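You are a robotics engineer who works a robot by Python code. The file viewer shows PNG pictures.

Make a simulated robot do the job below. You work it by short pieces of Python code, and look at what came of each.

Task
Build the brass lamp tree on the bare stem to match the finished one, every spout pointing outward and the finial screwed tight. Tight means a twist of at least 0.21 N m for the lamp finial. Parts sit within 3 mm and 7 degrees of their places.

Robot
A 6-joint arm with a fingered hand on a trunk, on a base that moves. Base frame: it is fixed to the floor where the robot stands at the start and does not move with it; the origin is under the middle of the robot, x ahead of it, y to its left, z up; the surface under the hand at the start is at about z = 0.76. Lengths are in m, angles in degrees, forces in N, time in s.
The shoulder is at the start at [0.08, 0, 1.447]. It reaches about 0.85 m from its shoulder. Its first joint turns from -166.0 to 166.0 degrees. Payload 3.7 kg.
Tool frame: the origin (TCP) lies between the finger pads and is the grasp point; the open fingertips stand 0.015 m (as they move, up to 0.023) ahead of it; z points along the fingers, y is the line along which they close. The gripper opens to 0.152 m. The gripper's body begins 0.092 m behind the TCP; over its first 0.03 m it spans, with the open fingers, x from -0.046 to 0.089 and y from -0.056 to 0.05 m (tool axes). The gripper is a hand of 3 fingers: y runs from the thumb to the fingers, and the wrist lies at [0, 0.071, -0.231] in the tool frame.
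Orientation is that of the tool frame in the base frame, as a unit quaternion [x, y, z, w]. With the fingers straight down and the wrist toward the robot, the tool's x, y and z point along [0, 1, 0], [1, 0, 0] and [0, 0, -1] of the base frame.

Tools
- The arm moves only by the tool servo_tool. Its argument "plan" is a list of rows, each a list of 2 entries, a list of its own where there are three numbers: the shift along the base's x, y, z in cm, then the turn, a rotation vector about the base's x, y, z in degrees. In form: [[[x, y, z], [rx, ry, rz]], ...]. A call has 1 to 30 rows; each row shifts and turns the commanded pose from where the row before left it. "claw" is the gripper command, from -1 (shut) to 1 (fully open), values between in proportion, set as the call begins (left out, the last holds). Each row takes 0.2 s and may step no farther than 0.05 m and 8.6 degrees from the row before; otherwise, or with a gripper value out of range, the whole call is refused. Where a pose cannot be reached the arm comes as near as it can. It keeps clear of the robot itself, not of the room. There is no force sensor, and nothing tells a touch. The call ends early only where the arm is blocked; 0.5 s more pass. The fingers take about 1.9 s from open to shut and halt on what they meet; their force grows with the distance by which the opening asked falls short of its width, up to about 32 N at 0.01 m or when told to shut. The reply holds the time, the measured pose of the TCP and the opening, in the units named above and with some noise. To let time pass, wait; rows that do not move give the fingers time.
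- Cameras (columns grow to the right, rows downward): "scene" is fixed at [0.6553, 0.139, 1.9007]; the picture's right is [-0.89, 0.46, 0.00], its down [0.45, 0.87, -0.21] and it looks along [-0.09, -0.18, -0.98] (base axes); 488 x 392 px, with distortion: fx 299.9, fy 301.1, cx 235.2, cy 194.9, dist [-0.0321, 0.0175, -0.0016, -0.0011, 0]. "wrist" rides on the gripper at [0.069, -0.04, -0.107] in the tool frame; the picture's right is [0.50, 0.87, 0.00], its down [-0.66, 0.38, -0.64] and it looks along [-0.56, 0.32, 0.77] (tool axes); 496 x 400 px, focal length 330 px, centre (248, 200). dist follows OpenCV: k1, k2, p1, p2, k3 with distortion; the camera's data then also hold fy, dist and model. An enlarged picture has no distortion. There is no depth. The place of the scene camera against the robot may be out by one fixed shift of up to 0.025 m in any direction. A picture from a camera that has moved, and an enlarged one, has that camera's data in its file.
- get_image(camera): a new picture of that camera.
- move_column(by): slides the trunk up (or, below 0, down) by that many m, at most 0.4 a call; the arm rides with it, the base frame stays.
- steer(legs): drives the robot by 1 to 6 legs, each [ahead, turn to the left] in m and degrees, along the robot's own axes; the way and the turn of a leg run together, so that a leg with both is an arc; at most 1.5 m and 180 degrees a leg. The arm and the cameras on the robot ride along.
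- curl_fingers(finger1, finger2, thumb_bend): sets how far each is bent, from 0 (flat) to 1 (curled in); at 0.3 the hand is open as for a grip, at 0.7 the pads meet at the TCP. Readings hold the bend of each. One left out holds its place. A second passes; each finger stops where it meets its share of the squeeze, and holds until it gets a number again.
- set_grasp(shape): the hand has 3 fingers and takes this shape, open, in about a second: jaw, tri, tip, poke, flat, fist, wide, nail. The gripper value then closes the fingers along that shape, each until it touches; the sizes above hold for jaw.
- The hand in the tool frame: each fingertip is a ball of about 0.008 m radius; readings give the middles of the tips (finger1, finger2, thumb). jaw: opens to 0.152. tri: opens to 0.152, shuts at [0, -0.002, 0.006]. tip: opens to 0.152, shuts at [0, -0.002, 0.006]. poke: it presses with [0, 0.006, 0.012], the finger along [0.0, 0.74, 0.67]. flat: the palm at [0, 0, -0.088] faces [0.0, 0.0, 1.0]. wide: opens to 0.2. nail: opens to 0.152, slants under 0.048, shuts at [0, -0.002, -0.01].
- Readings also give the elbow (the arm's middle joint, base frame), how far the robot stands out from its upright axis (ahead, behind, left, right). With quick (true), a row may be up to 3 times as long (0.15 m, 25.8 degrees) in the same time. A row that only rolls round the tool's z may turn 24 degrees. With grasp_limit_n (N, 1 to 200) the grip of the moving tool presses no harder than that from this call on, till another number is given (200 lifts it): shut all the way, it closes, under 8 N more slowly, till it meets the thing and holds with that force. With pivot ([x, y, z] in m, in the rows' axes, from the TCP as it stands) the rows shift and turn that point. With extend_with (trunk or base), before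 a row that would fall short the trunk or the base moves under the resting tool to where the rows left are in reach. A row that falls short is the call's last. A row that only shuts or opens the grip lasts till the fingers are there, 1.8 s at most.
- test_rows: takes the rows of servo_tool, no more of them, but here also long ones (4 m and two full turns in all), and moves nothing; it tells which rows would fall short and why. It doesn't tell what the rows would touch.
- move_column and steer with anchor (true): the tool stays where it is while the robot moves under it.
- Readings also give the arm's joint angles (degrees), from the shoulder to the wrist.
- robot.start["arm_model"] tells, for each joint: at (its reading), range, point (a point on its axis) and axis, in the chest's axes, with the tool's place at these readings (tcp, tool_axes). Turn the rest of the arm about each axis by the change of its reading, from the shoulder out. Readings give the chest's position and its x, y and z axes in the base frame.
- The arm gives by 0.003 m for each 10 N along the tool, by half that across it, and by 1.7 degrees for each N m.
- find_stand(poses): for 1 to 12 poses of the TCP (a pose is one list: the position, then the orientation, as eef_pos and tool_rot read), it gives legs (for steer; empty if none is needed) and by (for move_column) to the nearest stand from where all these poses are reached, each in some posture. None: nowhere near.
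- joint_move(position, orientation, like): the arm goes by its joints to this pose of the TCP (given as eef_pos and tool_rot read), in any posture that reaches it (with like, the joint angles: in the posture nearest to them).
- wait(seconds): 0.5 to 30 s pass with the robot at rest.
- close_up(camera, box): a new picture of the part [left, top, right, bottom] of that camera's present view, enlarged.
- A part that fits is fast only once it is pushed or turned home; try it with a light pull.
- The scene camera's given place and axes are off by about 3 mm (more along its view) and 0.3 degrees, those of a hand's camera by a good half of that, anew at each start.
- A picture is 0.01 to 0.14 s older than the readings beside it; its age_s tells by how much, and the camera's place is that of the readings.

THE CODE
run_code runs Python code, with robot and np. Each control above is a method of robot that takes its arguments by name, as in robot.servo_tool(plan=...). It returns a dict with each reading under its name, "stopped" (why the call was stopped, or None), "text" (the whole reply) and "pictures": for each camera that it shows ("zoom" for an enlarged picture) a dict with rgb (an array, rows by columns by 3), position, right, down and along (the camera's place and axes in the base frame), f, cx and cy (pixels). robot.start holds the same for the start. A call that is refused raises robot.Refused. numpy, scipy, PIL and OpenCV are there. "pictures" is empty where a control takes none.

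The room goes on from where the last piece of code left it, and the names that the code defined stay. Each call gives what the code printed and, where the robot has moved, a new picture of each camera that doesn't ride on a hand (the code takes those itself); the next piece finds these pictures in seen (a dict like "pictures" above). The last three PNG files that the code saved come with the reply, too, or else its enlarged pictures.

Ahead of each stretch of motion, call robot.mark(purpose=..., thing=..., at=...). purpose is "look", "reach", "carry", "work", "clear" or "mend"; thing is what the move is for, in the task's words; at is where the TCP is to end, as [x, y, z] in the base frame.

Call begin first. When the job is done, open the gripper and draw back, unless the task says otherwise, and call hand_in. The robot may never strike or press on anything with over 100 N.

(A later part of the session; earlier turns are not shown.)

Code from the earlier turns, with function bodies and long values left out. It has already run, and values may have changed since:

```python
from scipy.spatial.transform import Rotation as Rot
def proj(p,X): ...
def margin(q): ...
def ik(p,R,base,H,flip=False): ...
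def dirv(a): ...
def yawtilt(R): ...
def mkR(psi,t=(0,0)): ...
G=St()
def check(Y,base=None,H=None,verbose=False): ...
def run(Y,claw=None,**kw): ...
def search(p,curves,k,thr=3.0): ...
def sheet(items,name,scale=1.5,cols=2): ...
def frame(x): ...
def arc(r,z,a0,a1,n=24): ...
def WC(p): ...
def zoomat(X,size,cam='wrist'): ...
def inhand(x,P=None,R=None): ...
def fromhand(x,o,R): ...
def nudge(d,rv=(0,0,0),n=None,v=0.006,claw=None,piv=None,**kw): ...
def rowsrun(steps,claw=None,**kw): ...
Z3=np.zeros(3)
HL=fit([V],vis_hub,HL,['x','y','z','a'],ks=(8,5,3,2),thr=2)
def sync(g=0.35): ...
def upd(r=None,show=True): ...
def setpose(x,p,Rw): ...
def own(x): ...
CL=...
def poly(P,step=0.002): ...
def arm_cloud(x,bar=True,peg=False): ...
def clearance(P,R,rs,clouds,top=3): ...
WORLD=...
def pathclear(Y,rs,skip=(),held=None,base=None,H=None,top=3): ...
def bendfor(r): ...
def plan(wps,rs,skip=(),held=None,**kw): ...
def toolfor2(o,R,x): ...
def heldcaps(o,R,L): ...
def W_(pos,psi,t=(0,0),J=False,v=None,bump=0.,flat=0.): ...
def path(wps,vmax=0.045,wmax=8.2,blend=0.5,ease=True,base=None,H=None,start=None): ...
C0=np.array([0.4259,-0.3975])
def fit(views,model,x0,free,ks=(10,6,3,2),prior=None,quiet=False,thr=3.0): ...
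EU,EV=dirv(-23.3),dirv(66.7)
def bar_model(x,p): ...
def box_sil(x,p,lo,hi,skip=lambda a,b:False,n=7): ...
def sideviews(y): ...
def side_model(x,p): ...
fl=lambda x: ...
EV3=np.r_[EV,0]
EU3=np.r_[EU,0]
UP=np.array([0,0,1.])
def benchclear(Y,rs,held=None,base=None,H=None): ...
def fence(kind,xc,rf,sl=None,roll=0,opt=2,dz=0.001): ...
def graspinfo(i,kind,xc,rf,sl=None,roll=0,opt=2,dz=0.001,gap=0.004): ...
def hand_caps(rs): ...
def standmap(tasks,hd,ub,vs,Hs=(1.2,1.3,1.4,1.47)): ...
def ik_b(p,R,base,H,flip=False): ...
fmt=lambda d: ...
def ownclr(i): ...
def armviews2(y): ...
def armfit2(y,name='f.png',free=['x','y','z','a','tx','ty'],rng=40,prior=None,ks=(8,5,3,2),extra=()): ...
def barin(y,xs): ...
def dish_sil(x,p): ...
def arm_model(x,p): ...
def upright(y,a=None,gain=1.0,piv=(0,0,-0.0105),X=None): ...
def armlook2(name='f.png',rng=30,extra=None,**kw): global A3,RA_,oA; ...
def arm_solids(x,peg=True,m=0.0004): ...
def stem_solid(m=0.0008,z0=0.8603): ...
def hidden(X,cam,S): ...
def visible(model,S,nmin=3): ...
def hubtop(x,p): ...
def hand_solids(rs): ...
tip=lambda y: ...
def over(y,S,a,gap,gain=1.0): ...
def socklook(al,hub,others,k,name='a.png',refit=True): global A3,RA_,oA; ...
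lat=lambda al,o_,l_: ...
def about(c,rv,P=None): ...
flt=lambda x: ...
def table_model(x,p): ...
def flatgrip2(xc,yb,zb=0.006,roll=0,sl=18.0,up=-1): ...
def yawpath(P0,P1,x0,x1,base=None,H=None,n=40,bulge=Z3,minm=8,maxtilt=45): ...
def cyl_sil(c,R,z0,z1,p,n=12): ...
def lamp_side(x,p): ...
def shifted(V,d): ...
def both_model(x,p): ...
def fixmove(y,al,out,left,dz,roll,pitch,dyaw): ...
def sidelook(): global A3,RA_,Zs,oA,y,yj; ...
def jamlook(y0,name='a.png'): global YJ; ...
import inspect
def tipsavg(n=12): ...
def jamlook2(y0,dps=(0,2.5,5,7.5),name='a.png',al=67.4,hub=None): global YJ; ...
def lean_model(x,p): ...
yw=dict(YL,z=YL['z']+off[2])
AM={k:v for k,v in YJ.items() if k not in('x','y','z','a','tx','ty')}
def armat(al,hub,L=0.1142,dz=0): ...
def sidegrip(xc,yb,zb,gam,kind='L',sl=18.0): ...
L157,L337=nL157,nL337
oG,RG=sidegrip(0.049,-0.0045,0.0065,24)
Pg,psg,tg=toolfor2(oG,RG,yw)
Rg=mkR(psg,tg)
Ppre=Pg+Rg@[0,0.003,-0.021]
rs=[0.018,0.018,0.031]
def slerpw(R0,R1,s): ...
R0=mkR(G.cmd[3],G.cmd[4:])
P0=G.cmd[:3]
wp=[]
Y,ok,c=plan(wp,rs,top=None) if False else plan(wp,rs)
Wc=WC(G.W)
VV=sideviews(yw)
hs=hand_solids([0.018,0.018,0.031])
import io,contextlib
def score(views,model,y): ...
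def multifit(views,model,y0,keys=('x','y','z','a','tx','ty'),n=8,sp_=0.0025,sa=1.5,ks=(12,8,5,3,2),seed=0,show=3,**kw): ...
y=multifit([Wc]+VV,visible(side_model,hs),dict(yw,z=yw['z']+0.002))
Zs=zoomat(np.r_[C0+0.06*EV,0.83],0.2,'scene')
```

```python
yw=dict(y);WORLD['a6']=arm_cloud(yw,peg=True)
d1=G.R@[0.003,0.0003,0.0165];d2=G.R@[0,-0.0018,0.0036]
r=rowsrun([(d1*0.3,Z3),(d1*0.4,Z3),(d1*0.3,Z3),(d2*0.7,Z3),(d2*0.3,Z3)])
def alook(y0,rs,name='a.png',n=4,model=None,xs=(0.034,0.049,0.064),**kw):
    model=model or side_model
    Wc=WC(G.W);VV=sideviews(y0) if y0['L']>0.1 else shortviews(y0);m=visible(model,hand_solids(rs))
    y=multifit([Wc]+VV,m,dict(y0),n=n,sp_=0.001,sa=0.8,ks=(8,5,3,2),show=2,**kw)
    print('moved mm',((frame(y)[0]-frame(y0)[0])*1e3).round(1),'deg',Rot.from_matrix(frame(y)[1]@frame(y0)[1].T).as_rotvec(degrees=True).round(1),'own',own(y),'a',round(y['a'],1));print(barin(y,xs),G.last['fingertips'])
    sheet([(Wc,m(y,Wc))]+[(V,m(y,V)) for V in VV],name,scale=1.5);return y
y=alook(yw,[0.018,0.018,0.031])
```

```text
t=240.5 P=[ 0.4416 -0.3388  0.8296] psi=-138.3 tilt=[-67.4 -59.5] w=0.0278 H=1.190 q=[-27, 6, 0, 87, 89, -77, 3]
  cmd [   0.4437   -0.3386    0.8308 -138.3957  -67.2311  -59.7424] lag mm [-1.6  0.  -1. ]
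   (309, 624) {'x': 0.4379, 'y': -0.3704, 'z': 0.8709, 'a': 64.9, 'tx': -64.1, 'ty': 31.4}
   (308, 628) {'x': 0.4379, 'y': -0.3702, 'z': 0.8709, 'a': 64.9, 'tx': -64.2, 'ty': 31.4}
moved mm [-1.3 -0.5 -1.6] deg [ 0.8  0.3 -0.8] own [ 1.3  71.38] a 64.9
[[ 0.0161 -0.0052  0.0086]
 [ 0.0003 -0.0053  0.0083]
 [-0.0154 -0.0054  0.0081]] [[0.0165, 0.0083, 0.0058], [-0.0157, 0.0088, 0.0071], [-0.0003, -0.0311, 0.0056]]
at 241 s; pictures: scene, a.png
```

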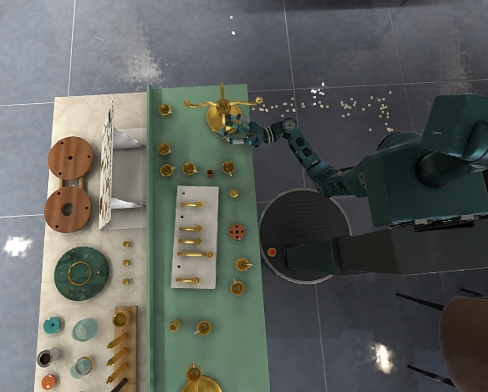

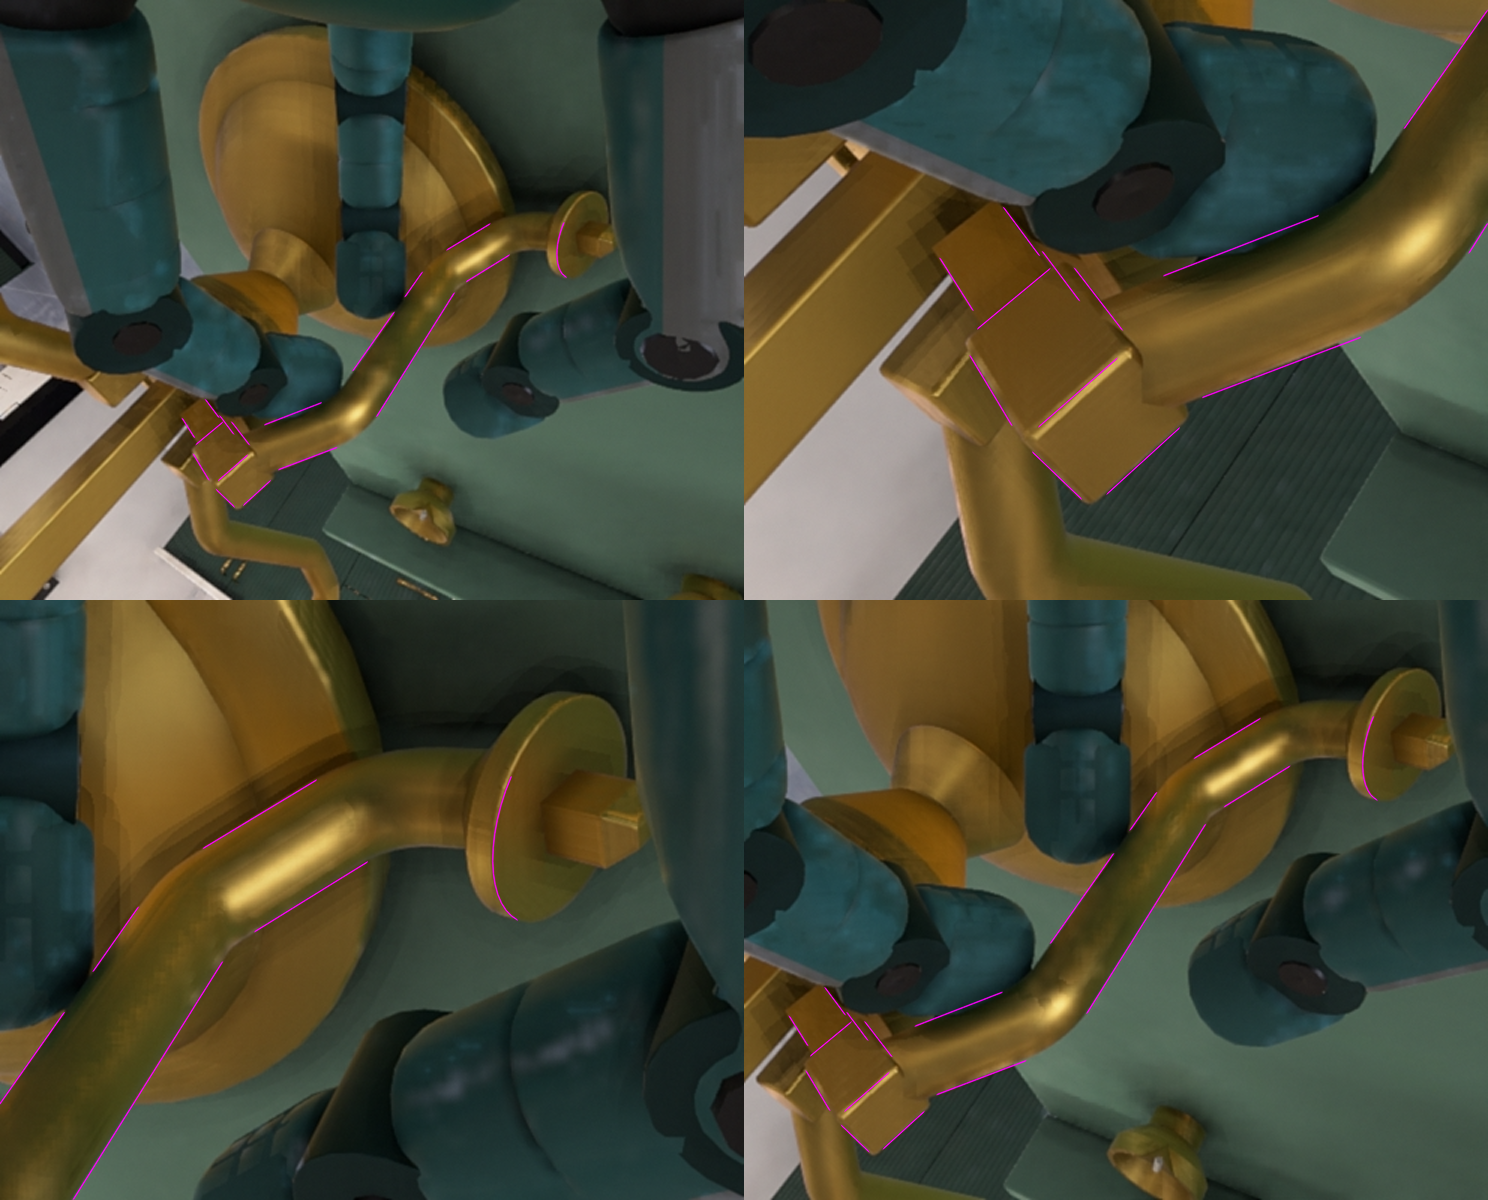

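```python
yw=dict(y)
r=nudge(G.R@[-0.001,-0.0008,0.0016],n=2)
y=alook(yw,[0.018,0.018,0.031])
```

```text
t=241.3 P=[ 0.4448 -0.3406  0.8291] psi=-138.3 tilt=[-67.3 -59.5] w=0.0278 H=1.190 q=[-27, 6, 0, 87, 89, -76, 2]
  cmd [   0.4453   -0.3393    0.8298 -138.3957  -67.2311  -59.7424] lag mm [ 0.1 -0.9 -0.5]
   (308, 596) {'x': 0.4394, 'y': -0.3712, 'z': 0.8712, 'a': 63.8, 'tx': -62.3, 'ty': 35.7}
   (305, 596) {'x': 0.4394, 'y': -0.3712, 'z': 0.8712, 'a': 63.8, 'tx': -62.3, 'ty': 35.7}
moved mm [ 1.5 -0.8  0.3] deg [ 0.8  2.4 -2.9] own [ 4.57 71.64] a 63.8
[[ 0.0167 -0.0047  0.0072]
 [ 0.0009 -0.0045  0.0063]
 [-0.0148 -0.0043  0.0055]] [[0.0165, 0.0083, 0.0058], [-0.0157, 0.0088, 0.0071], [-0.0003, -0.0311, 0.0056]]
at 241 s; pictures: scene, a.png
```

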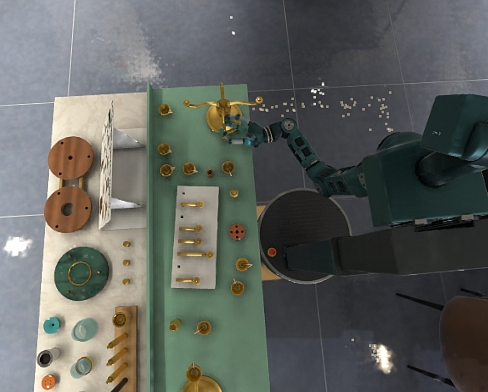

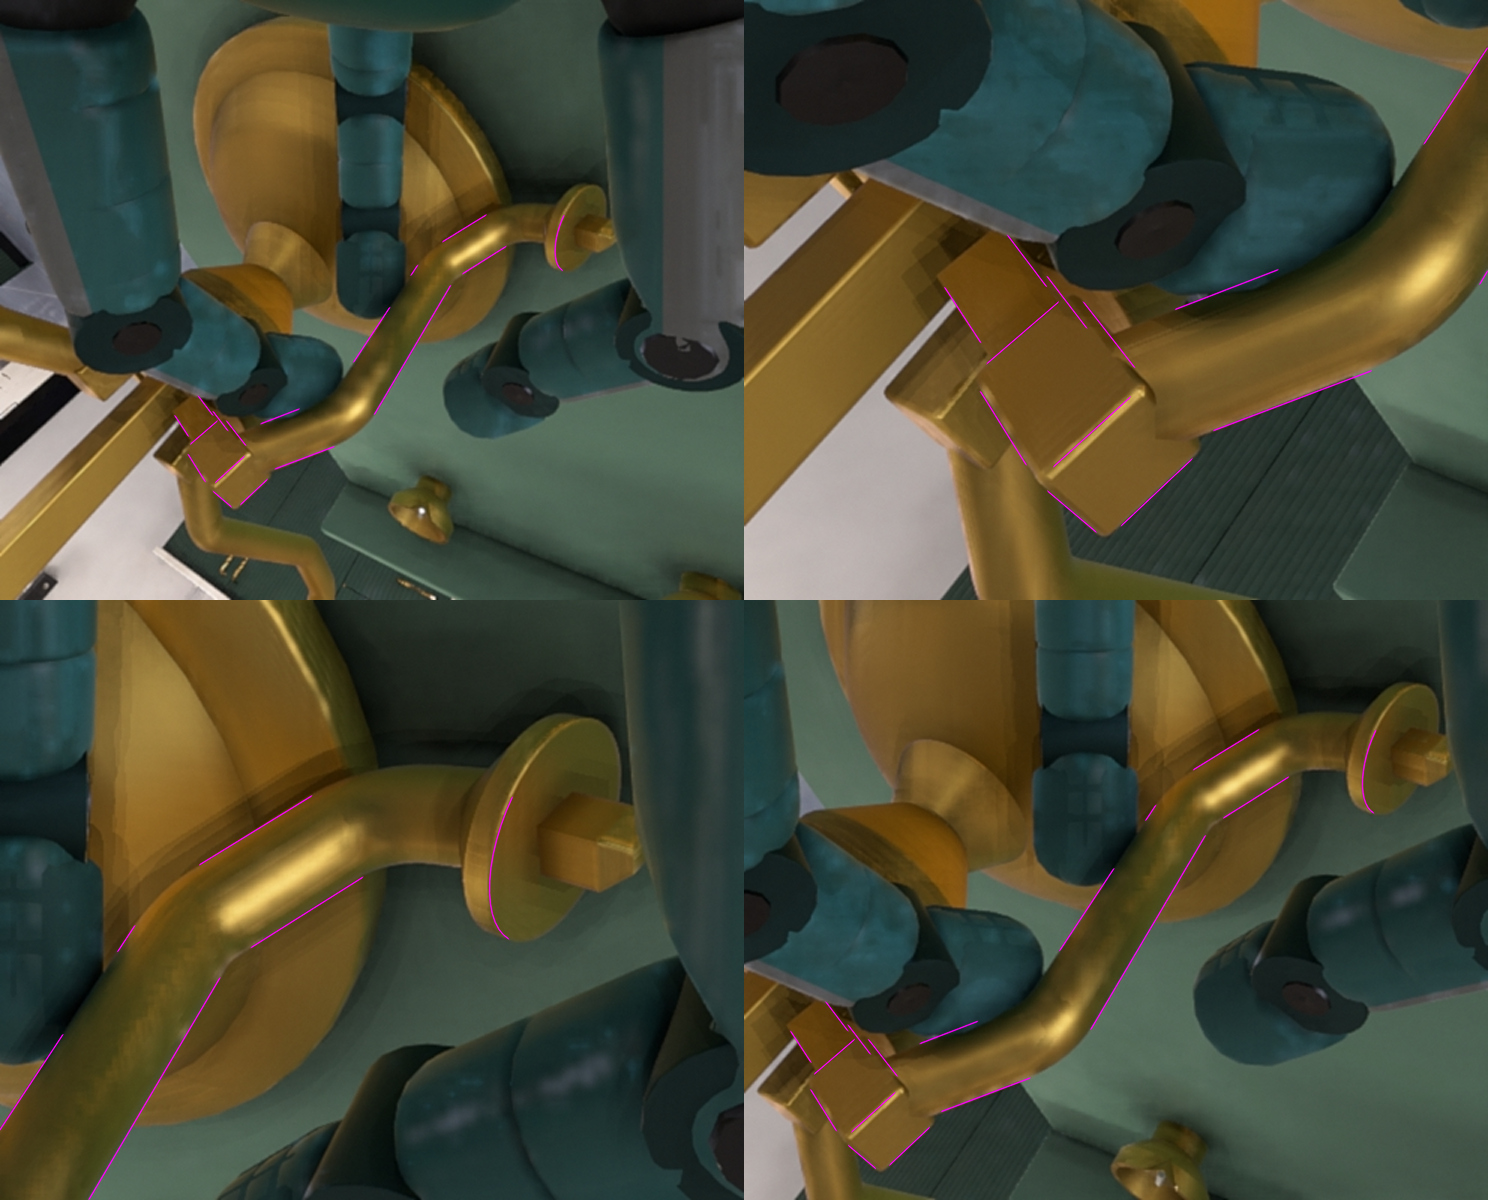

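```python
yw=dict(y)
r=robot.curl_fingers(thumb_bend=bendfor(0.010));upd(r);print(r['bend'])
y0=dict(yw);p_=frame(yw)[0]+G.R@[0,0.002,0];y0.update(x=p_[0],y=p_[1],z=p_[2])
y=alook(y0,[0.02,0.02,0.013],n=6)
```

```text
t=242.6 P=[ 0.4447 -0.3408  0.8285] psi=-138.3 tilt=[-67.3 -59.5] w=0.0114 H=1.190 q=[-27, 6, 0, 87, 89, -76, 2]
[0.64, 0.65, 0.68]
   (97, 544) {'x': 0.4354, 'y': -0.3525, 'z': 0.8761, 'a': 69.1, 'tx': -74.7, 'ty': 22.8}
   (90, 532) {'x': 0.4391, 'y': -0.3647, 'z': 0.8738, 'a': 70.2, 'tx': -69.9, 'ty': 27.8}
moved mm [-2.6 20.1  5. ] deg [-8.8 -4.2 10.8] own [-5.37 77.96] a 69.1
[[ 0.0189 -0.0106 -0.0104]
 [ 0.0033 -0.0098 -0.0085]
 [-0.0124 -0.0089 -0.0067]] [[0.0172, 0.0104, 0.0075], [-0.0158, 0.0081, 0.0051], [-0.0009, -0.0102, 0.0049]]
at 243 s; pictures: scene, a.png
```

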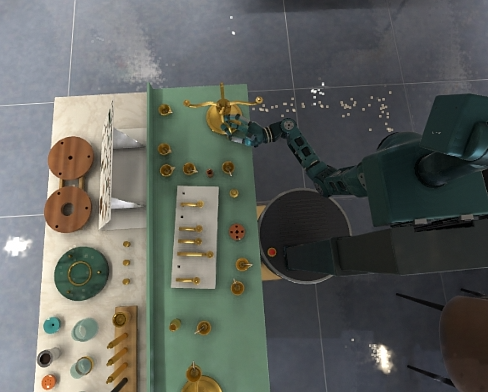

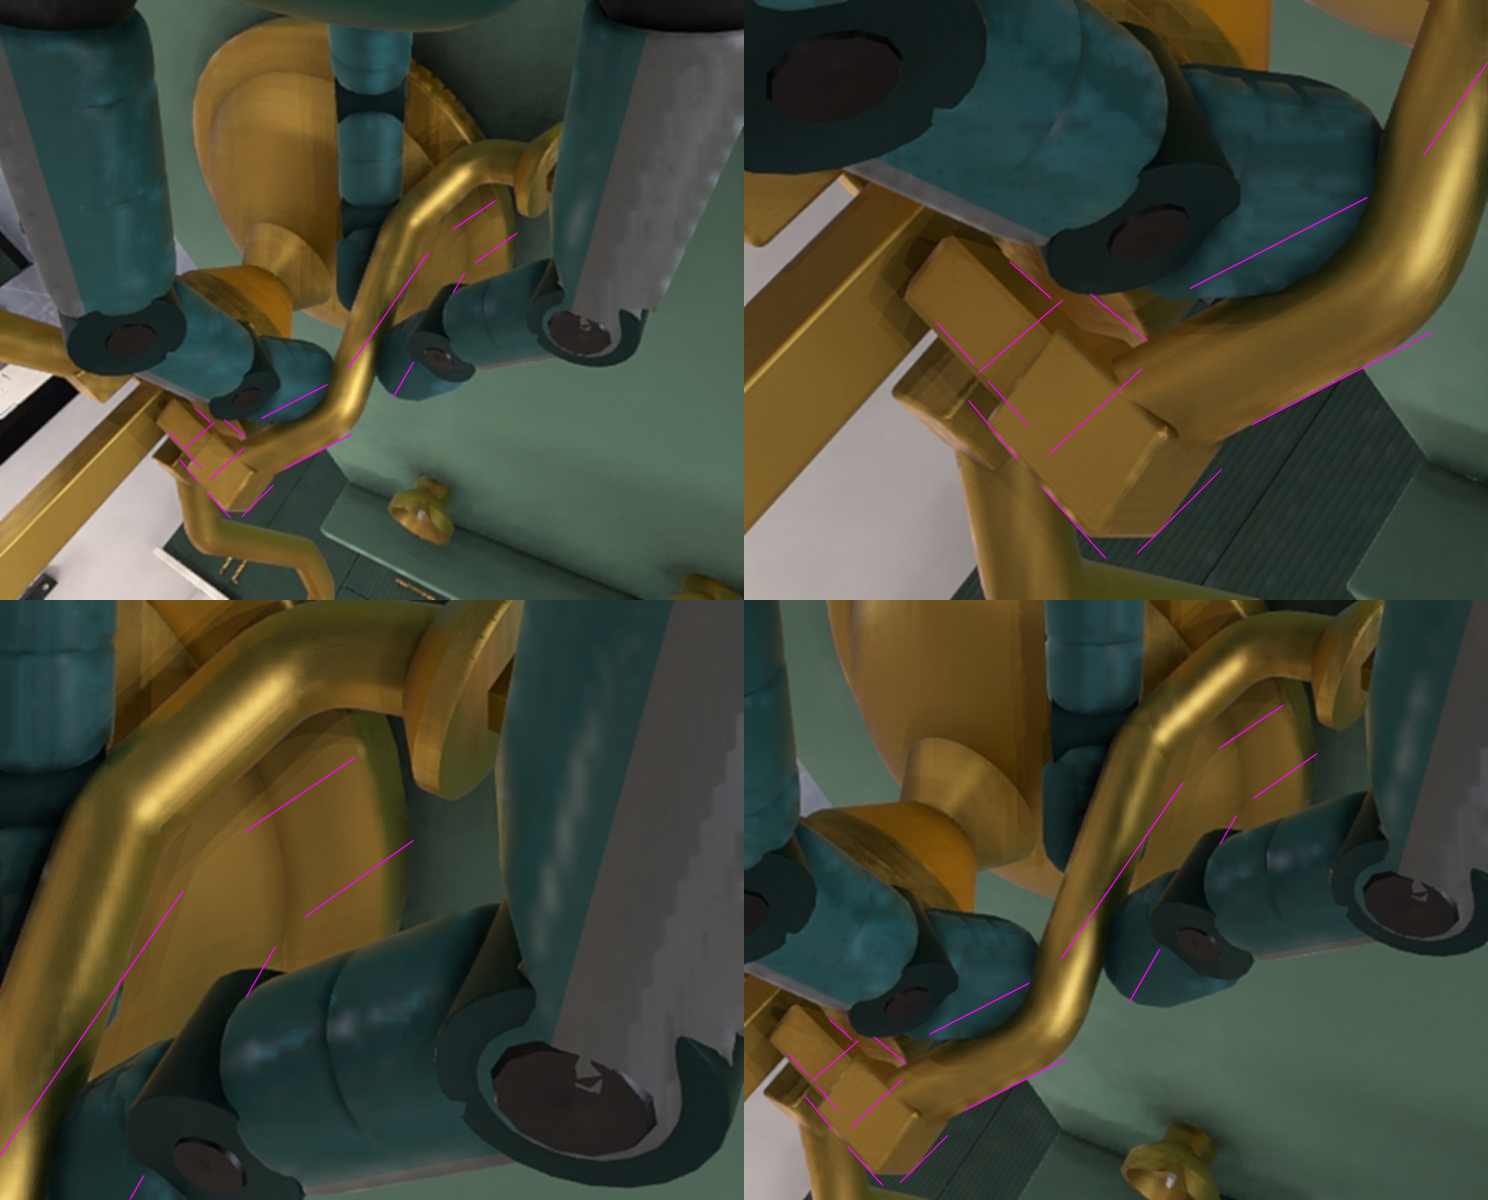

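```python
upd(show=False);Wc=WC(G.W);Zs=zoomat(np.r_[C0+0.06*EV,0.83],0.2,'scene')
VV=[zoomat(frame(yw)[0]+frame(yw)[1]@[0.008,0,0],0.08)]
hs=hand_solids([0.019,0.018,0.010]);m=visible(side_model,hs)
res=[];c=G.P+G.R@[0.018,-0.003,0.007]
for ay in (-12,-20,-28):
  for az in (0,-5):
    for ax in (-10,5):
        dR=Rot.from_rotvec(G.R@np.array([ax,ay,az]),degrees=True).as_matrix();o,R=frame(yw);y=setpose(yw,c+dR@(o-c),dR@R)
        with contextlib.redirect_stdout(io.StringIO()): y=fit([Wc]+VV,side_model,y,['x','y','z','a','tx','ty'],ks=(20,14,10,6,4,3,2),thr=1.5)
        res.append((score([Wc]+VV,side_model,y),ay,az,ax,y))
res.sort(key=lambda t:-t[0][0])
for t in res[:5]: print(t[:4],barin(t[4],[0.034,0.049,0.064]).tolist())
y=res[0][4]
sheet([(Wc,side_model(y,Wc)),(Zs,lean_model(y,Zs))],'a.png',scale=1.8)
```

```text
((134, 372), -20, -5, -10) [[0.0168, -0.001, 0.0085], [0.0025, 0.0016, 0.0025], [-0.0119, 0.0041, -0.0035]]
((89, 372), -12, -5, -10) [[0.0156, -0.0004, 0.0171], [0.0008, 0.0015, 0.0119], [-0.014, 0.0034, 0.0067]]
((74, 372), -12, -5, 5) [[0.0154, 0.0014, 0.0194], [0.0007, 0.0037, 0.0142], [-0.014, 0.0059, 0.0089]]
((62, 372), -12, 0, -10) [[0.0176, -0.0102, -0.0036], [0.0023, -0.008, -0.0065], [-0.0131, -0.0058, -0.0094]]
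((62, 372), -12, 0, 5) [[0.0221, -0.0025, 0.0011], [0.007, -0.0029, -0.0034], [-0.0081, -0.0034, -0.008]]
at 243 s; pictures: a.png
```

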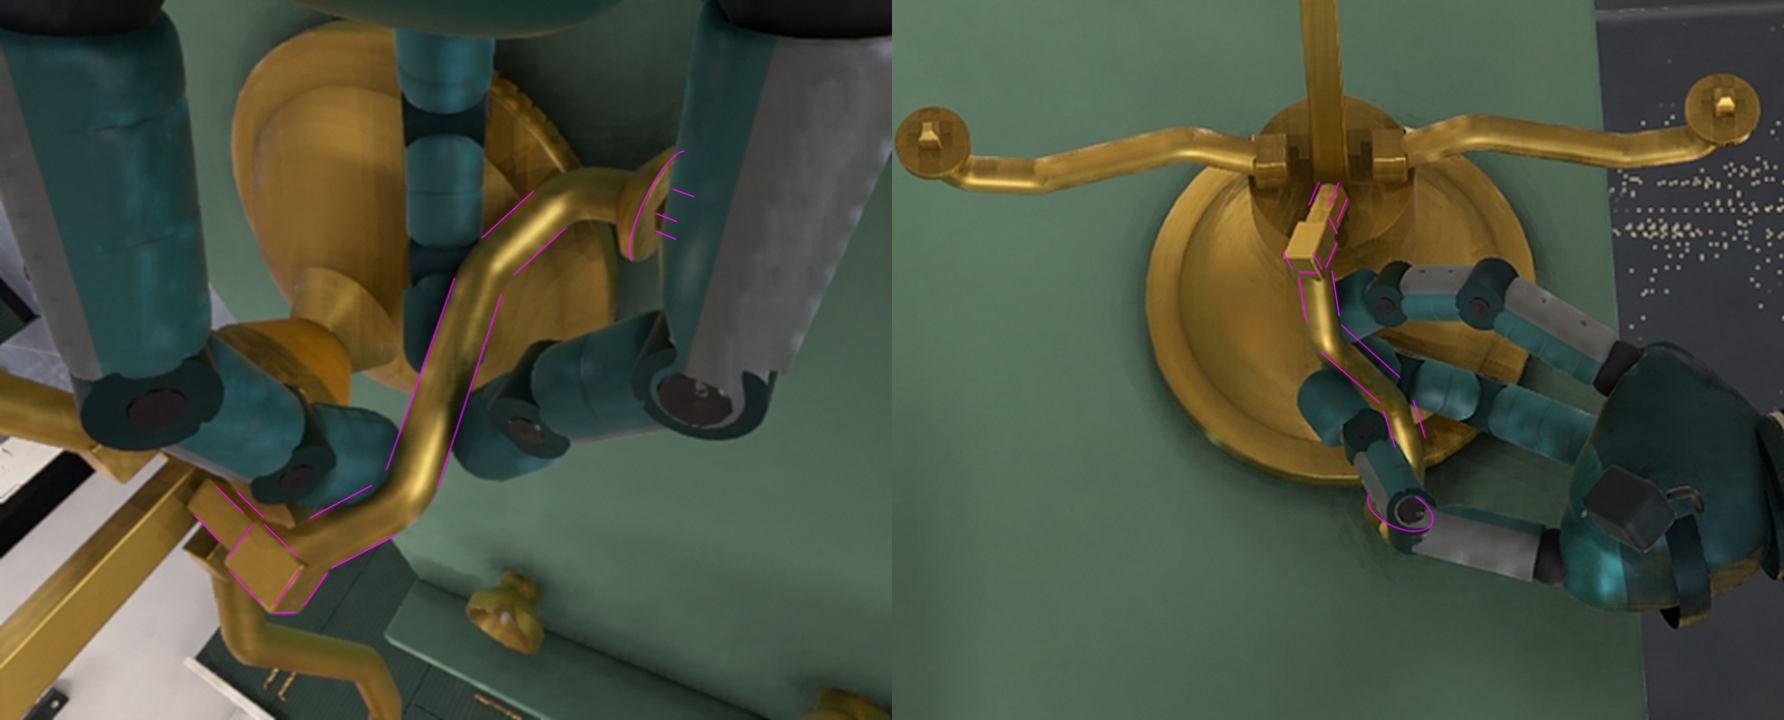

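```python
Wl=[zoomat(np.r_[C0,0.87],0.1)]
VV=sideviews(y);y=multifit([Wc]+VV,side_model,y,n=6,sp_=0.001,sa=1,ks=(8,5,3,2));YW=dict(y)
print(barin(y,[0.0284,0.034,0.049,0.064,0.0825]))
ys=multifit([Zs],visible(lean_model,hs),y,keys=('x','y'),n=4,sp_=0.001,ks=(6,4,3,2))
o,R=frame(y);c=poly(CL['L'],0.0005)
uvz=lambda p:'u %.4f v %.4f z %.4f'%((p[:2]-C0)@EU,(p[:2]-C0)@EV,p[2])
for s in (0,0.0284,0.04,0.0586,0.07,0.0825,0.1,0.1142): print(s,uvz(o+R@[s,0,np.interp(s,*c.T)]))
D=o+(np.array([0.1142,0,0])+arc(0.0129,0.033,-180,180,72))@R.T;print('dish low',uvz(D[np.argmin(D[:,2])]))
for a in(-.004,.004):
    for b in(-.004,.004): print('peg',a,b,uvz(o+R@[a,b,-0.0195]),'|',uvz(o+R@[a*1.5,b*1.5,0]))
print('com',uvz(o+R@[0.0586,0,0.0155]))
for nm,T in zip(('f1','f2','th'),G.last['fingertips']): print(nm,uvz(G.P+G.R@np.array(T)))
sheet([(V,side_model(y,V)) for V in VV]+[(Zs,lean_model(ys,Zs))],'a.png',scale=1.5)
```

```text
(255, 744) {'x': 0.4414, 'y': -0.3753, 'z': 0.8718, 'a': 68.5, 'tx': -55.4, 'ty': 57.2}
   (255, 744) {'x': 0.4413, 'y': -0.3751, 'z': 0.8719, 'a': 68.5, 'tx': -55.4, 'ty': 57.1}
   (254, 744) {'x': 0.4413, 'y': -0.3751, 'z': 0.8719, 'a': 68.5, 'tx': -55.4, 'ty': 57.1}
[[ 0.0222 -0.0019  0.0106]
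 [ 0.0168 -0.0011  0.0083]
 [ 0.0025  0.0015  0.0023]
 [-0.0119  0.0041 -0.0038]
 [-0.0295  0.0072 -0.0112]]
   (49, 111) {'x': 0.4427, 'y': -0.3728}
   (48, 111) {'x': 0.4427, 'y': -0.3728}
   (48, 111) {'x': 0.4426, 'y': -0.3729}
0 u 0.0094 v 0.0362 z 0.8737
0.0284 u 0.0053 v 0.0568 z 0.8507
0.04 u 0.0002 v 0.0571 z 0.8396
0.0586 u -0.0080 v 0.0573 z 0.8219
0.07 u -0.0130 v 0.0575 z 0.8110
0.0825 u -0.0185 v 0.0577 z 0.7991
0.1 u -0.0225 v 0.0670 z 0.7841
0.1142 u -0.0200 v 0.0883 z 0.7748
dish low u -0.0179 v 0.0942 z 0.7628
peg -0.004 -0.004 u 0.0028 v 0.0065 z 0.8703 | u 0.0125 v 0.0230 z 0.8748
peg -0.004 0.004 u -0.0042 v 0.0087 z 0.8735 | u 0.0021 v 0.0264 z 0.8797
peg 0.004 -0.004 u 0.0002 v 0.0090 z 0.8631 | u 0.0087 v 0.0267 z 0.8640
peg 0.004 0.004 u -0.0067 v 0.0112 z 0.8664 | u -0.0017 v 0.0301 z 0.8689
com u -0.0074 v 0.0588 z 0.8221
f1 u -0.0027 v 0.0469 z 0.8458
f2 u -0.0041 v 0.0500 z 0.8128
th u 0.0036 v 0.0666 z 0.8276
at 243 s; pictures: a.png
```

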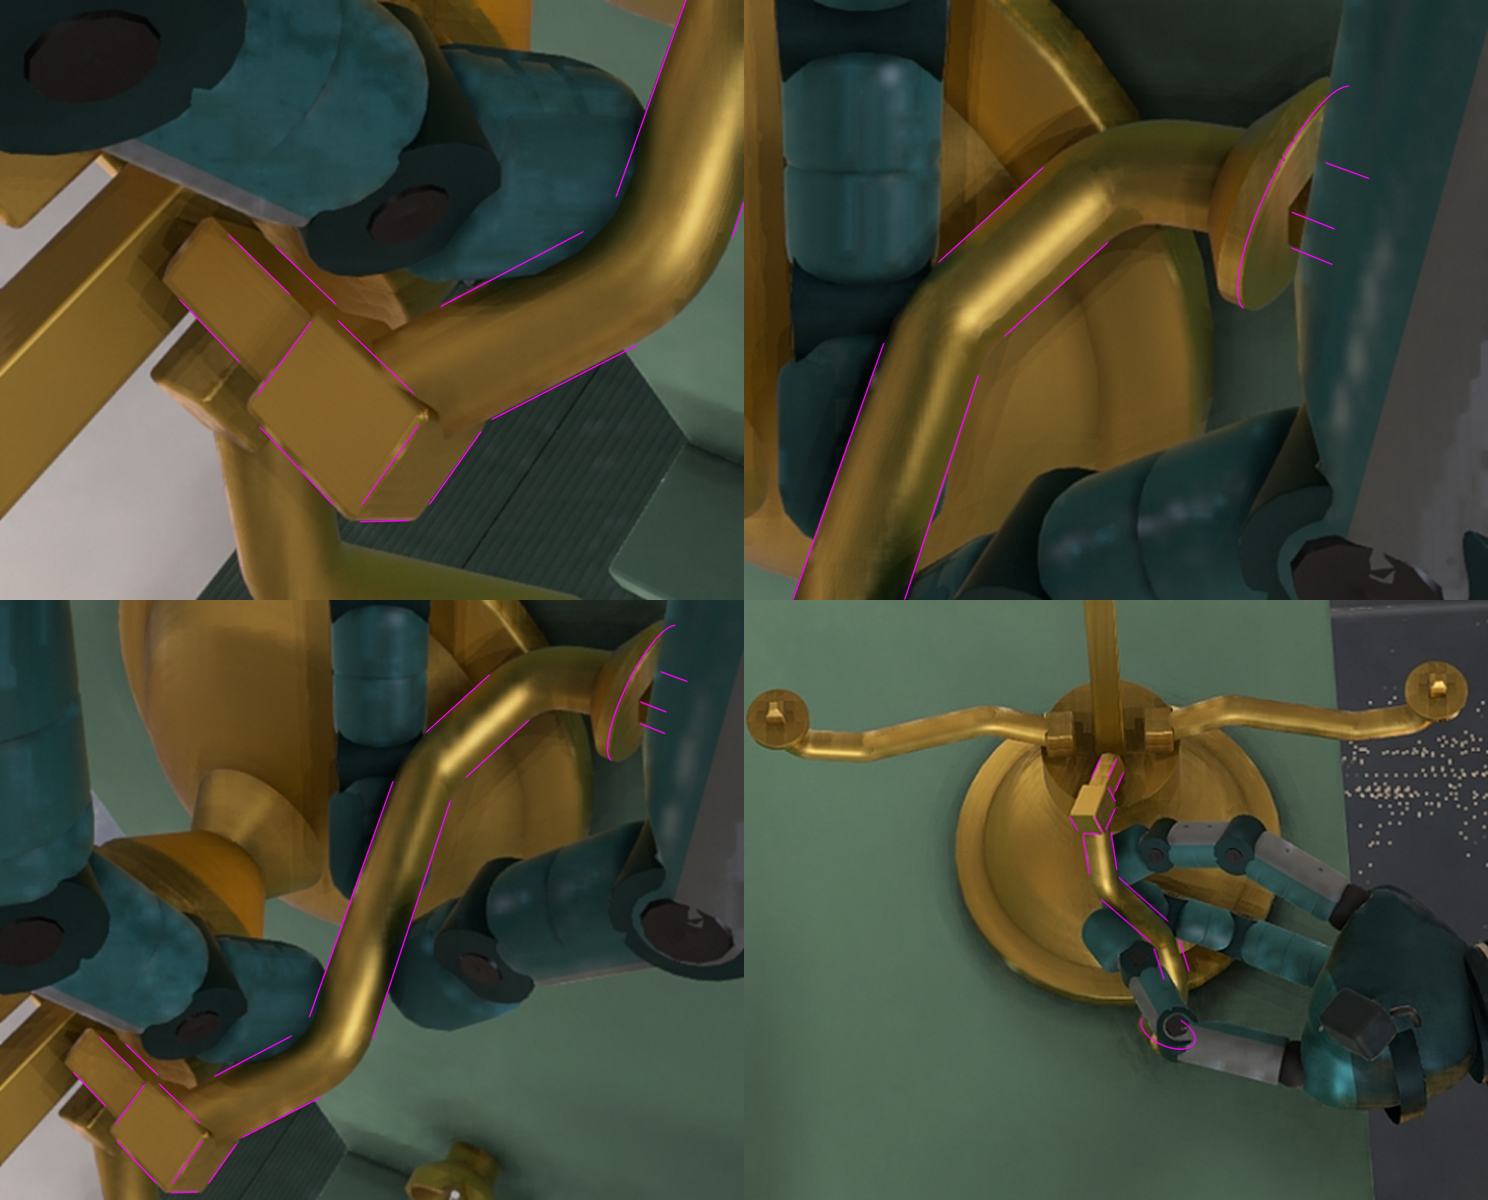

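```python
oA,RA_=inhand(YW);print(oA,RA_.round(2))
def flatpose(c_uv,ax_deg,zc,slope=0):
    """arm lying with its +y side up, bar point s=0.057 at c_uv (from the lamp), local x along ax_deg"""
    x=np.r_[dirv(ax_deg),0];yv=np.array([0,0,1.]);R=np.stack([x,yv,np.cross(x,yv)],1)
    R=R@Rot.from_rotvec([0,0,slope],degrees=True).as_matrix()
    c=np.r_[C0+EU*c_uv[0]+EV*c_uv[1],zc];return setpose(AM,c-R@[0.057,0,0.0144],R)
held=heldcaps(oA,RA_,0.1142);rs=[0.019,0.018,0.010]
cl={k:v for k,v in WORLD.items() if k!='a6'}
for ax in (100,115,130,145,160,175):
  for cuv in ((0.04,0.14),(0.07,0.13)):
    yt=flatpose(cuv,ax,0.777,6)
    P,ps,t=toolfor2(oA,RA_,yt);R=mkR(ps,t);q=ik(P,R,G.base,G.H)
    yf=flatpose(cuv,ax,0.769,3);o2,R2_=sidegrip(0.057,-0.0045,0.008,0);P2,ps2,t2=toolfor2(o2,R2_,yf);q2=ik(P2,mkR(ps2,t2),G.base,G.H)
    ac=arm_cloud(yf,peg=True);dmin=min((round(float((np.linalg.norm(ac[:,None,:3]-v[None,::3,:3],axis=2)-ac[:,3:]-v[None,::3,3]).min())*1e3),k) for k,v in cl.items() if k in('foot','cup5','cup4','sleeve','cup2'))
    print(ax,cuv,t.round(0),None if q is None else q.round(0),round(margin(q)),clearance(P,R,rs,cl,1),'| level',round(margin(q2)),clearance(P2,mkR(ps2,t2),[0.018,0.018,0.03],cl,1),dmin)
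```

```text
[0.0433 0.0255 0.0235] [[-0.9   0.4   0.18]
 [-0.15  0.12 -0.98]
 [-0.42 -0.91 -0.05]]
100 (0.04, 0.14) [-19.  -1.] [-57.  27.   0.  93.  29. -94. 107.] 21 [(27.9, 'f2p', 'cup5')] | level 10 [(2.3, 'wrist', 'stem')] (8, 'foot')
100 (0.07, 0.13) [-19.  -1.] [-57.  32.   0.  84.  28. -90. 106.] 25 [(35.9, 'thp', 'cup4')] | level 16 [(-0.8, 'wrist', 'stem')] (19, 'foot')
115 (0.04, 0.14) [-18.  -6.] [ -54.   29.    0.   90.   36. -101.   93.] 14 [(32.9, 'thp', 'sleeve')] | level 3 [(-3.0, 'wrist', 'stem')] (6, 'cup5')
115 (0.07, 0.13) [-18.  -6.] [-55.  34.   0.  81.  35. -97.  92.] 18 [(39.5, 'thp', 'cup4')] | level 11 [(3.6, 'wrist', 'stem')] (28, 'cup5')
130 (0.04, 0.14) [-16. -10.] [ -52.   31.    0.   86.   40. -109.   80.] 6 [(30.4, 'thp', 'cup5')] | level -2 [(3.4, 'wrist', 'stem')] (13, 'cup5')
130 (0.07, 0.13) [-16. -10.] [ -53.   36.    0.   76.   39. -105.   78.] 10 [(38.3, 'wrist', 'stem')] | level -99 [(17.4, 'wrist', 'stem')] (30, 'cup5')
145 (0.04, 0.14) [-13. -14.] [ -51.   34.    0.   80.   42. -116.   66.] -1 [(21.3, 'thp', 'cup5')] | level -5 [(18.6, 'wrist', 'stem')] (24, 'cup5')
145 (0.07, 0.13) [-13. -14.] [ -52.   40.    0.   69.   40. -112.   63.] 3 [(19.0, 'wrist', 'stem')] | level -99 [(36.4, 'wrist', 'stem')] (38, 'cup5')
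160 (0.04, 0.14) [ -9. -17.] [ -50.   38.    0.   73.   40. -123.   51.] -8 [(14.2, 'wrist', 'stem')] | level -4 [(22.6, 'thm', 'cup5')] (39, 'cup5')
160 (0.07, 0.13) [ -9. -17.] [ -52.   44.    0.   61.   38. -118.   48.] -3 [(4.4, 'wrist', 'stem')] | level -99 [(35.9, 'f2m', 'foot')] (47, 'foot')
175 (0.04, 0.14) [ -4. -18.] [ -51.   42.    0.   65.   35. -129.   34.] -14 [(0.7, 'wrist', 'stem')] | level -99 [(22.4, 'thm', 'cup5')] (42, 'foot')
175 (0.07, 0.13) [ -4. -18.] [ -52.   49.    0.   51.   33. -122.   30.] -7 [(-1.0, 'wrist', 'stem')] | level -99 [(36.7, 'f2m', 'foot')] (35, 'foot')
at 243 s; pictures: none, as the robot has not moved
```

```python
o2,R2_=sidegrip(0.057,-0.0045,0.008,0);out=[]
near={k:v for k,v in cl.items() if k in('foot','cup5','cup4','sleeve','cup2','stem','L337','hubL','L157','cup3')}
for ax in (85,100,115,130,145):
  for cu in (0.03,0.05,0.07,0.09):
    for cv in (0.12,0.135,0.15):
        yt=flatpose((cu,cv),ax,0.777,6);P,ps,t=toolfor2(oA,RA_,yt);R=mkR(ps,t)
        yf=flatpose((cu,cv),ax,0.769,0);P2,ps2,t2=toolfor2(o2,R2_,yf);R2=mkR(ps2,t2)
        ac=arm_cloud(yf,peg=True)[::3];dmin=min(float((np.linalg.norm(ac[:,None,:3]-v[None,::3,:3],axis=2)-ac[:,3:]-v[None,::3,3]).min())*1e3 for k,v in near.items())
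        c=min(dmin,clearance(P,R,rs,near,1)[0][0],clearance(P2,R2,[0.018,0.018,0.03],near,1)[0][0])
        ms=[round(min(margin(ik(P,R,G.base,H)),margin(ik(P2,R2,G.base,H)))) for H in (1.19,1.25,1.3,1.35)]
        out.append((round(c),ax,cu,cv,ms))
for o_ in sorted(out,key=lambda t:-t[0])[:14]: print(o_)
Pi,psi_,ti=toolfor2(o2,R2_,armat(65.7,HL));print([round(margin(ik(Pi,mkR(psi_,ti),G.base,H))) for H in (1.19,1.25,1.3,1.35)],[round(margin(ik(G.P,G.R,G.base,H))) for H in (1.19,1.25,1.3,1.35)],clearance(Pi,mkR(psi_,ti),[0.02,0.02,0.014],near,4))
```

```text
(30, 130, 0.09, 0.135, [-99, -99, -99, -99])
(27, 145, 0.09, 0.135, [-99, -99, -99, -99])
(26, 85, 0.09, 0.135, [25, 35, 17, -99])
(24, 130, 0.09, 0.15, [11, -99, -99, -99])
(24, 145, 0.07, 0.135, [-99, -99, -99, -99])
(23, 145, 0.09, 0.15, [-99, -99, -99, -99])
(22, 85, 0.07, 0.135, [21, 31, 30, -99])
(22, 130, 0.09, 0.12, [-99, -99, -99, -99])
(21, 115, 0.09, 0.135, [15, -99, -99, -99])
(21, 145, 0.07, 0.15, [2, -99, -99, -99])
(19, 100, 0.09, 0.135, [19, 23, -99, -99])
(18, 115, 0.07, 0.15, [8, 19, -99, -99])
(17, 115, 0.09, 0.15, [13, 9, -99, -99])
(16, 130, 0.07, 0.135, [6, -99, -99, -99])
[32, 21, -99, -99] [39, 38, 36, -99] [(8.7, 'f1m', 'hubL'), (9.9, 'f1d', 'hubL'), (11.7, 'cam', 'L157'), (14.2, 'f1p', 'hubL')]
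at 243 s; pictures: none, as the robot has not moved
```

```python
yt=flatpose((0.08,0.135),87,0.778,6);Pt,pst,tt=toolfor2(oA,RA_,yt);Rt=mkR(pst,tt)
def lowest(P,R,rs):
    a=arm_cloud(setpose(AM,P+R@oA,R@RA_),peg=True);hc=hand_caps(rs)
    return round(float((a[:,2]-a[:,3]).min()-0.76)*1e3,1),round(min(min((P+R@p)[2],(P+R@q)[2])-r_-0.76 for nm,p,q,r_ in hc)*1e3,1)
print(Pt,pst,tt,lowest(Pt,Rt,rs),uvz(Pt))
R0=mkR(G.cmd[3],G.cmd[4:]);P0=G.cmd[:3];print(Rot.from_matrix(Rt@R0.T).as_rotvec(degrees=True),uvz(P0))
wp=[W_(P0+UP*0.006+EV3*0.006,G.cmd[3],G.cmd[4:],v=0.008)]
for s,du,dv,z in ((0.03,0.003,0.032,0.836),(0.2,0.02,0.055,0.835),(0.5,0.05,0.068,0.823),(0.8,0.075,0.072,0.803)):
    y_,t_=slerpw(R0,Rt,s);wp.append(W_(np.r_[P0[:2]+EU*du+EV*dv,z],y_,t_,v=0.02))
wp.append(W_(Pt+UP*0.002,pst,tt,v=0.012))
Y,ok,c=plan(wp,rs,skip=('a6',),held=held,wmax=6.5,top=None) if False else plan(wp,rs,skip=('a6',),held=held,wmax=6.5)
pathclear(Y[3:],rs,('a6',),held,top=6)
for y_ in Y: print(uvz(y_[:3]),y_[3:].round(0),lowest(y_[:3],mkR(y_[3],y_[4:]),rs))
```

```text
[ 0.5562 -0.31    0.7784] -172.81976063908792 [-18.5421   3.6087] (5.2, np.float64(0.4)) u 0.0851 v 0.1319 z 0.7784
[ 64.763   34.364  -34.1313] u -0.0052 v 0.0612 z 0.8298
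rows 16 min margin 31.1 end margin 31.1 max joint step 12.7 max tilt 89.9
  clear mm [(-5.3, 'stem', 'held', 1), (6.0, 'foot', 'f2p', 1), (6.4, 'L157', 'held', 1)]
  clear mm [(12.4, 'hubL', 'held', 1), (15.2, 'cup5', 'held', 6), (15.3, 'foot', 'held', 13), (21.8, 'sleeve', 'held', 11), (27.1, 'stem', 'held', 1), (30.9, 'cup4', 'thp', 13)]
u -0.0052 v 0.0612 z 0.8298 [-138.  -67.  -60.] (4.1, np.float64(10.0))
u -0.0051 v 0.0642 z 0.8323 [-138.  -67.  -60.] (6.6, np.float64(12.6))
u -0.0043 v 0.0739 z 0.8353 [-139.  -67.  -59.] (9.9, np.float64(17.4))
u -0.0005 v 0.0929 z 0.8359 [-141.  -66.  -56.] (12.1, np.float64(20.6))
u 0.0073 v 0.1059 z 0.8354 [-144.  -64.  -50.] (15.3, np.float64(24.5))
u 0.0151 v 0.1149 z 0.8344 [-148.  -61.  -43.] (18.2, np.float64(28.2))
u 0.0229 v 0.1196 z 0.8318 [-151.  -58.  -38.] (20.0, np.float64(30.9))
u 0.0307 v 0.1230 z 0.8286 [-153.  -55.  -32.] (21.5, np.float64(33.5))
u 0.0385 v 0.1264 z 0.8255 [-156.  -51.  -27.] (23.0, np.float64(36.3))
u 0.0459 v 0.1291 z 0.8217 [-159.  -48.  -22.] (24.0, np.float64(36.0))
u 0.0526 v 0.1304 z 0.8168 [-161.  -43.  -17.] (24.3, np.float64(32.4))
u 0.0591 v 0.1315 z 0.8116 [-164.  -39.  -13.] (24.1, np.float64(28.2))
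u 0.0656 v 0.1325 z 0.8063 [-166.  -34.   -9.] (23.8, np.float64(24.0))
u 0.0719 v 0.1329 z 0.7996 [-168.  -30.   -5.] (22.0, np.float64(18.5))
u 0.0779 v 0.1325 z 0.7910 [-170.  -25.   -1.] (18.3, np.float64(11.2))
u 0.0827 v 0.1321 z 0.7839 [-172.  -21.    2.] (12.3, np.float64(5.3))
u 0.0851 v 0.1319 z 0.7804 [-173.  -19.    4.] (7.2, np.float64(2.4))
at 243 s; pictures: none, as the robot has not moved
```

```python
WORLD.pop('a6',None)
robot.mark(purpose='mend',thing='long arm',at=[float(v) for v in Pt])
Y1=path([W_(P0+UP*0.005+EV3*0.005,G.cmd[3],G.cmd[4:],v=0.008),W_(Y[3,:3],Y[3,3],Y[3,4:],v=0.015)]);print(len(Y1))
r=run(Y1);sync()
y=alook(fromhand(YW,oA,RA_),[0.019,0.018,0.010],n=4)
```

```text
5
t=243.8 P=[ 0.4629 -0.3121  0.8328] psi=-140.4 tilt=[-66.  -55.9] w=0.0234 H=1.190 q=[-32, 1, 0, 96, 85, -71, 11]
  lag mm/deg [ 0.7  0.4 -2.8] [ 0.13  0.09 -0.1 ]
   (63, 504) {'x': 0.4572, 'y': -0.3477, 'z': 0.8734, 'a': 73.8, 'tx': -57.0, 'ty': 48.7}
   (59, 484) {'x': 0.4626, 'y': -0.3491, 'z': 0.8737, 'a': 78.6, 'tx': -62.9, 'ty': 38.7}
moved mm [-2.7  1.1 -0.8] deg [ 0.2 -4.9  6.5] own [30.88 68.34] a 73.8
[[ 0.0166  0.0006  0.0039]
 [ 0.0019  0.003  -0.0011]
 [-0.0129  0.0053 -0.0061]] [[0.0142, 0.0084, 0.0051], [-0.0181, 0.0107, 0.0082], [-0.0003, -0.0272, 0.0123]]
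at 244 s; pictures: scene, a.png
```

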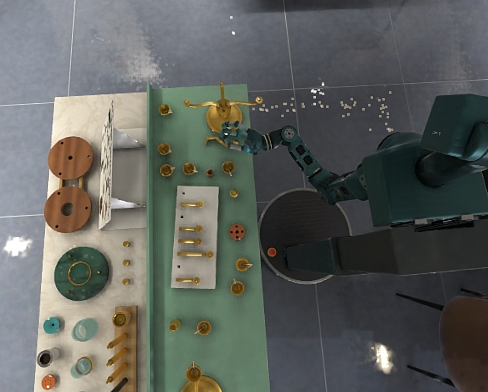

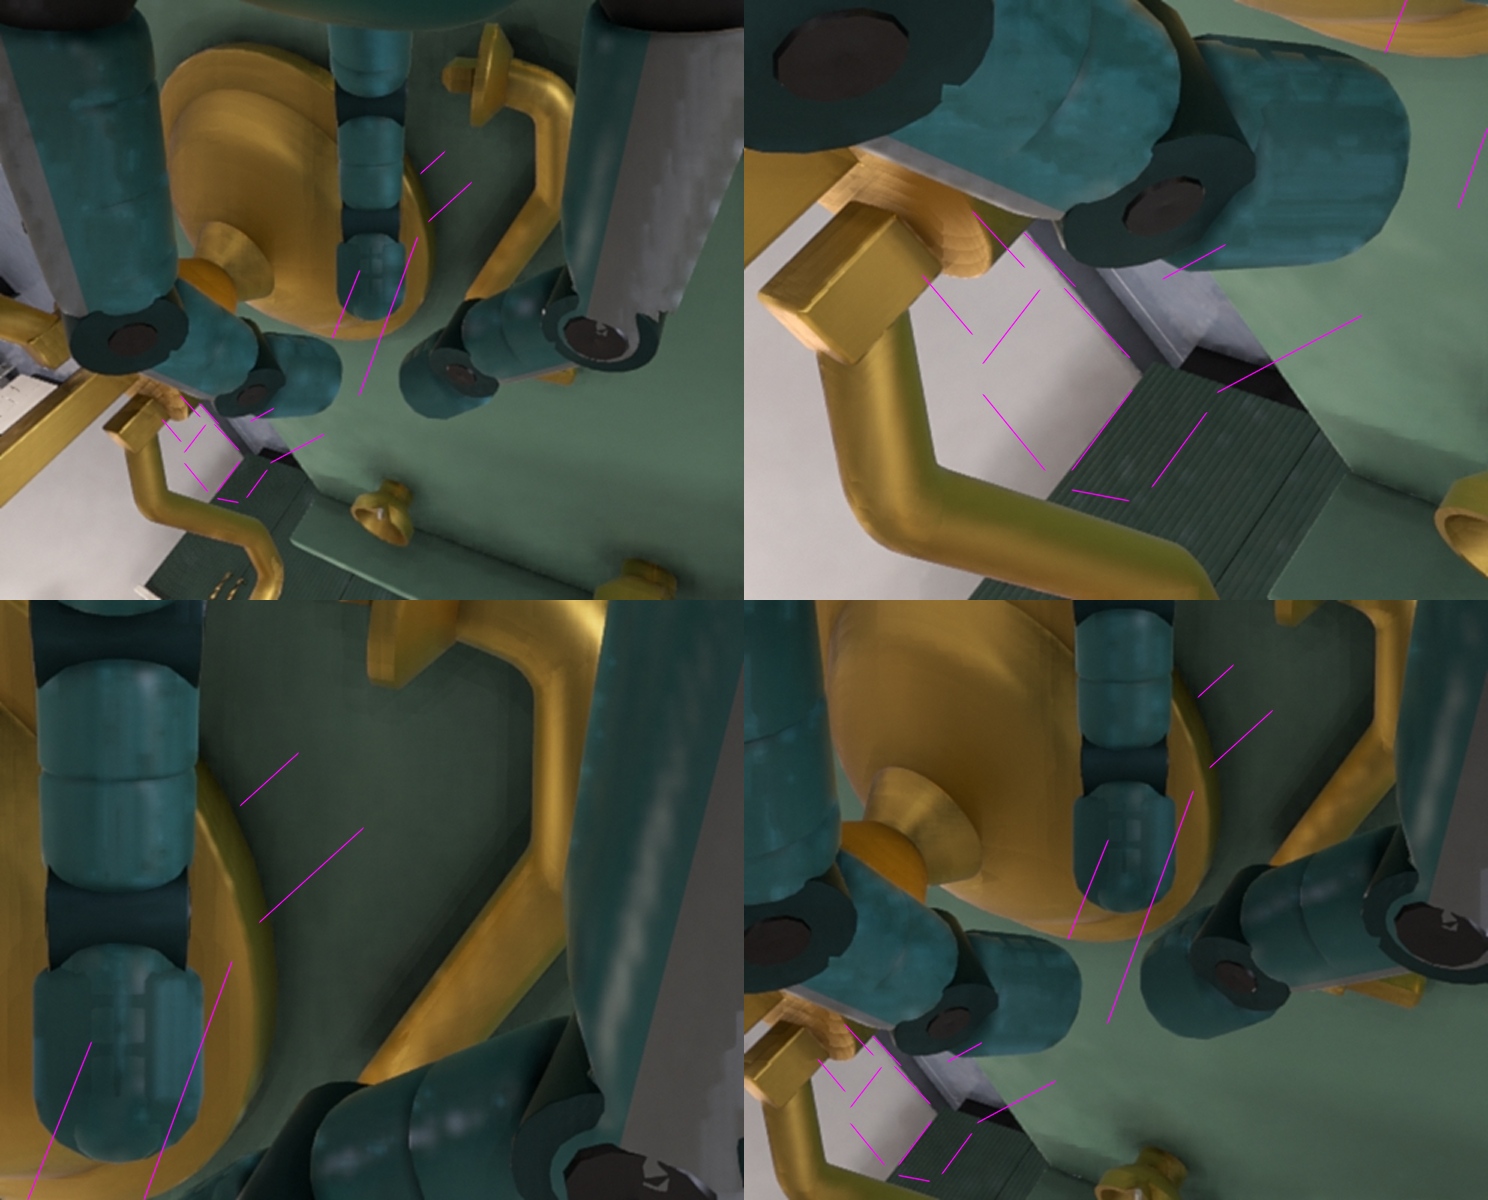

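```python
upd();Wc=WC(G.W)
Zs=zoomat(np.r_[C0+0.11*EV+0.02*EU,0.77],0.25,'scene');Zb=zoomat(np.r_[C0+0.12*EV+0.08*EU,0.77],0.55,'scene')
sheet([Zs,Zb],'a.png',scale=1.8)
```

```text
t=243.8 P=[ 0.4628 -0.3121  0.8327] psi=-140.4 tilt=[-66.  -55.9] w=0.0234 H=1.190 q=[-32, 1, 0, 96, 85, -71, 11]
at 244 s; pictures: a.png
```

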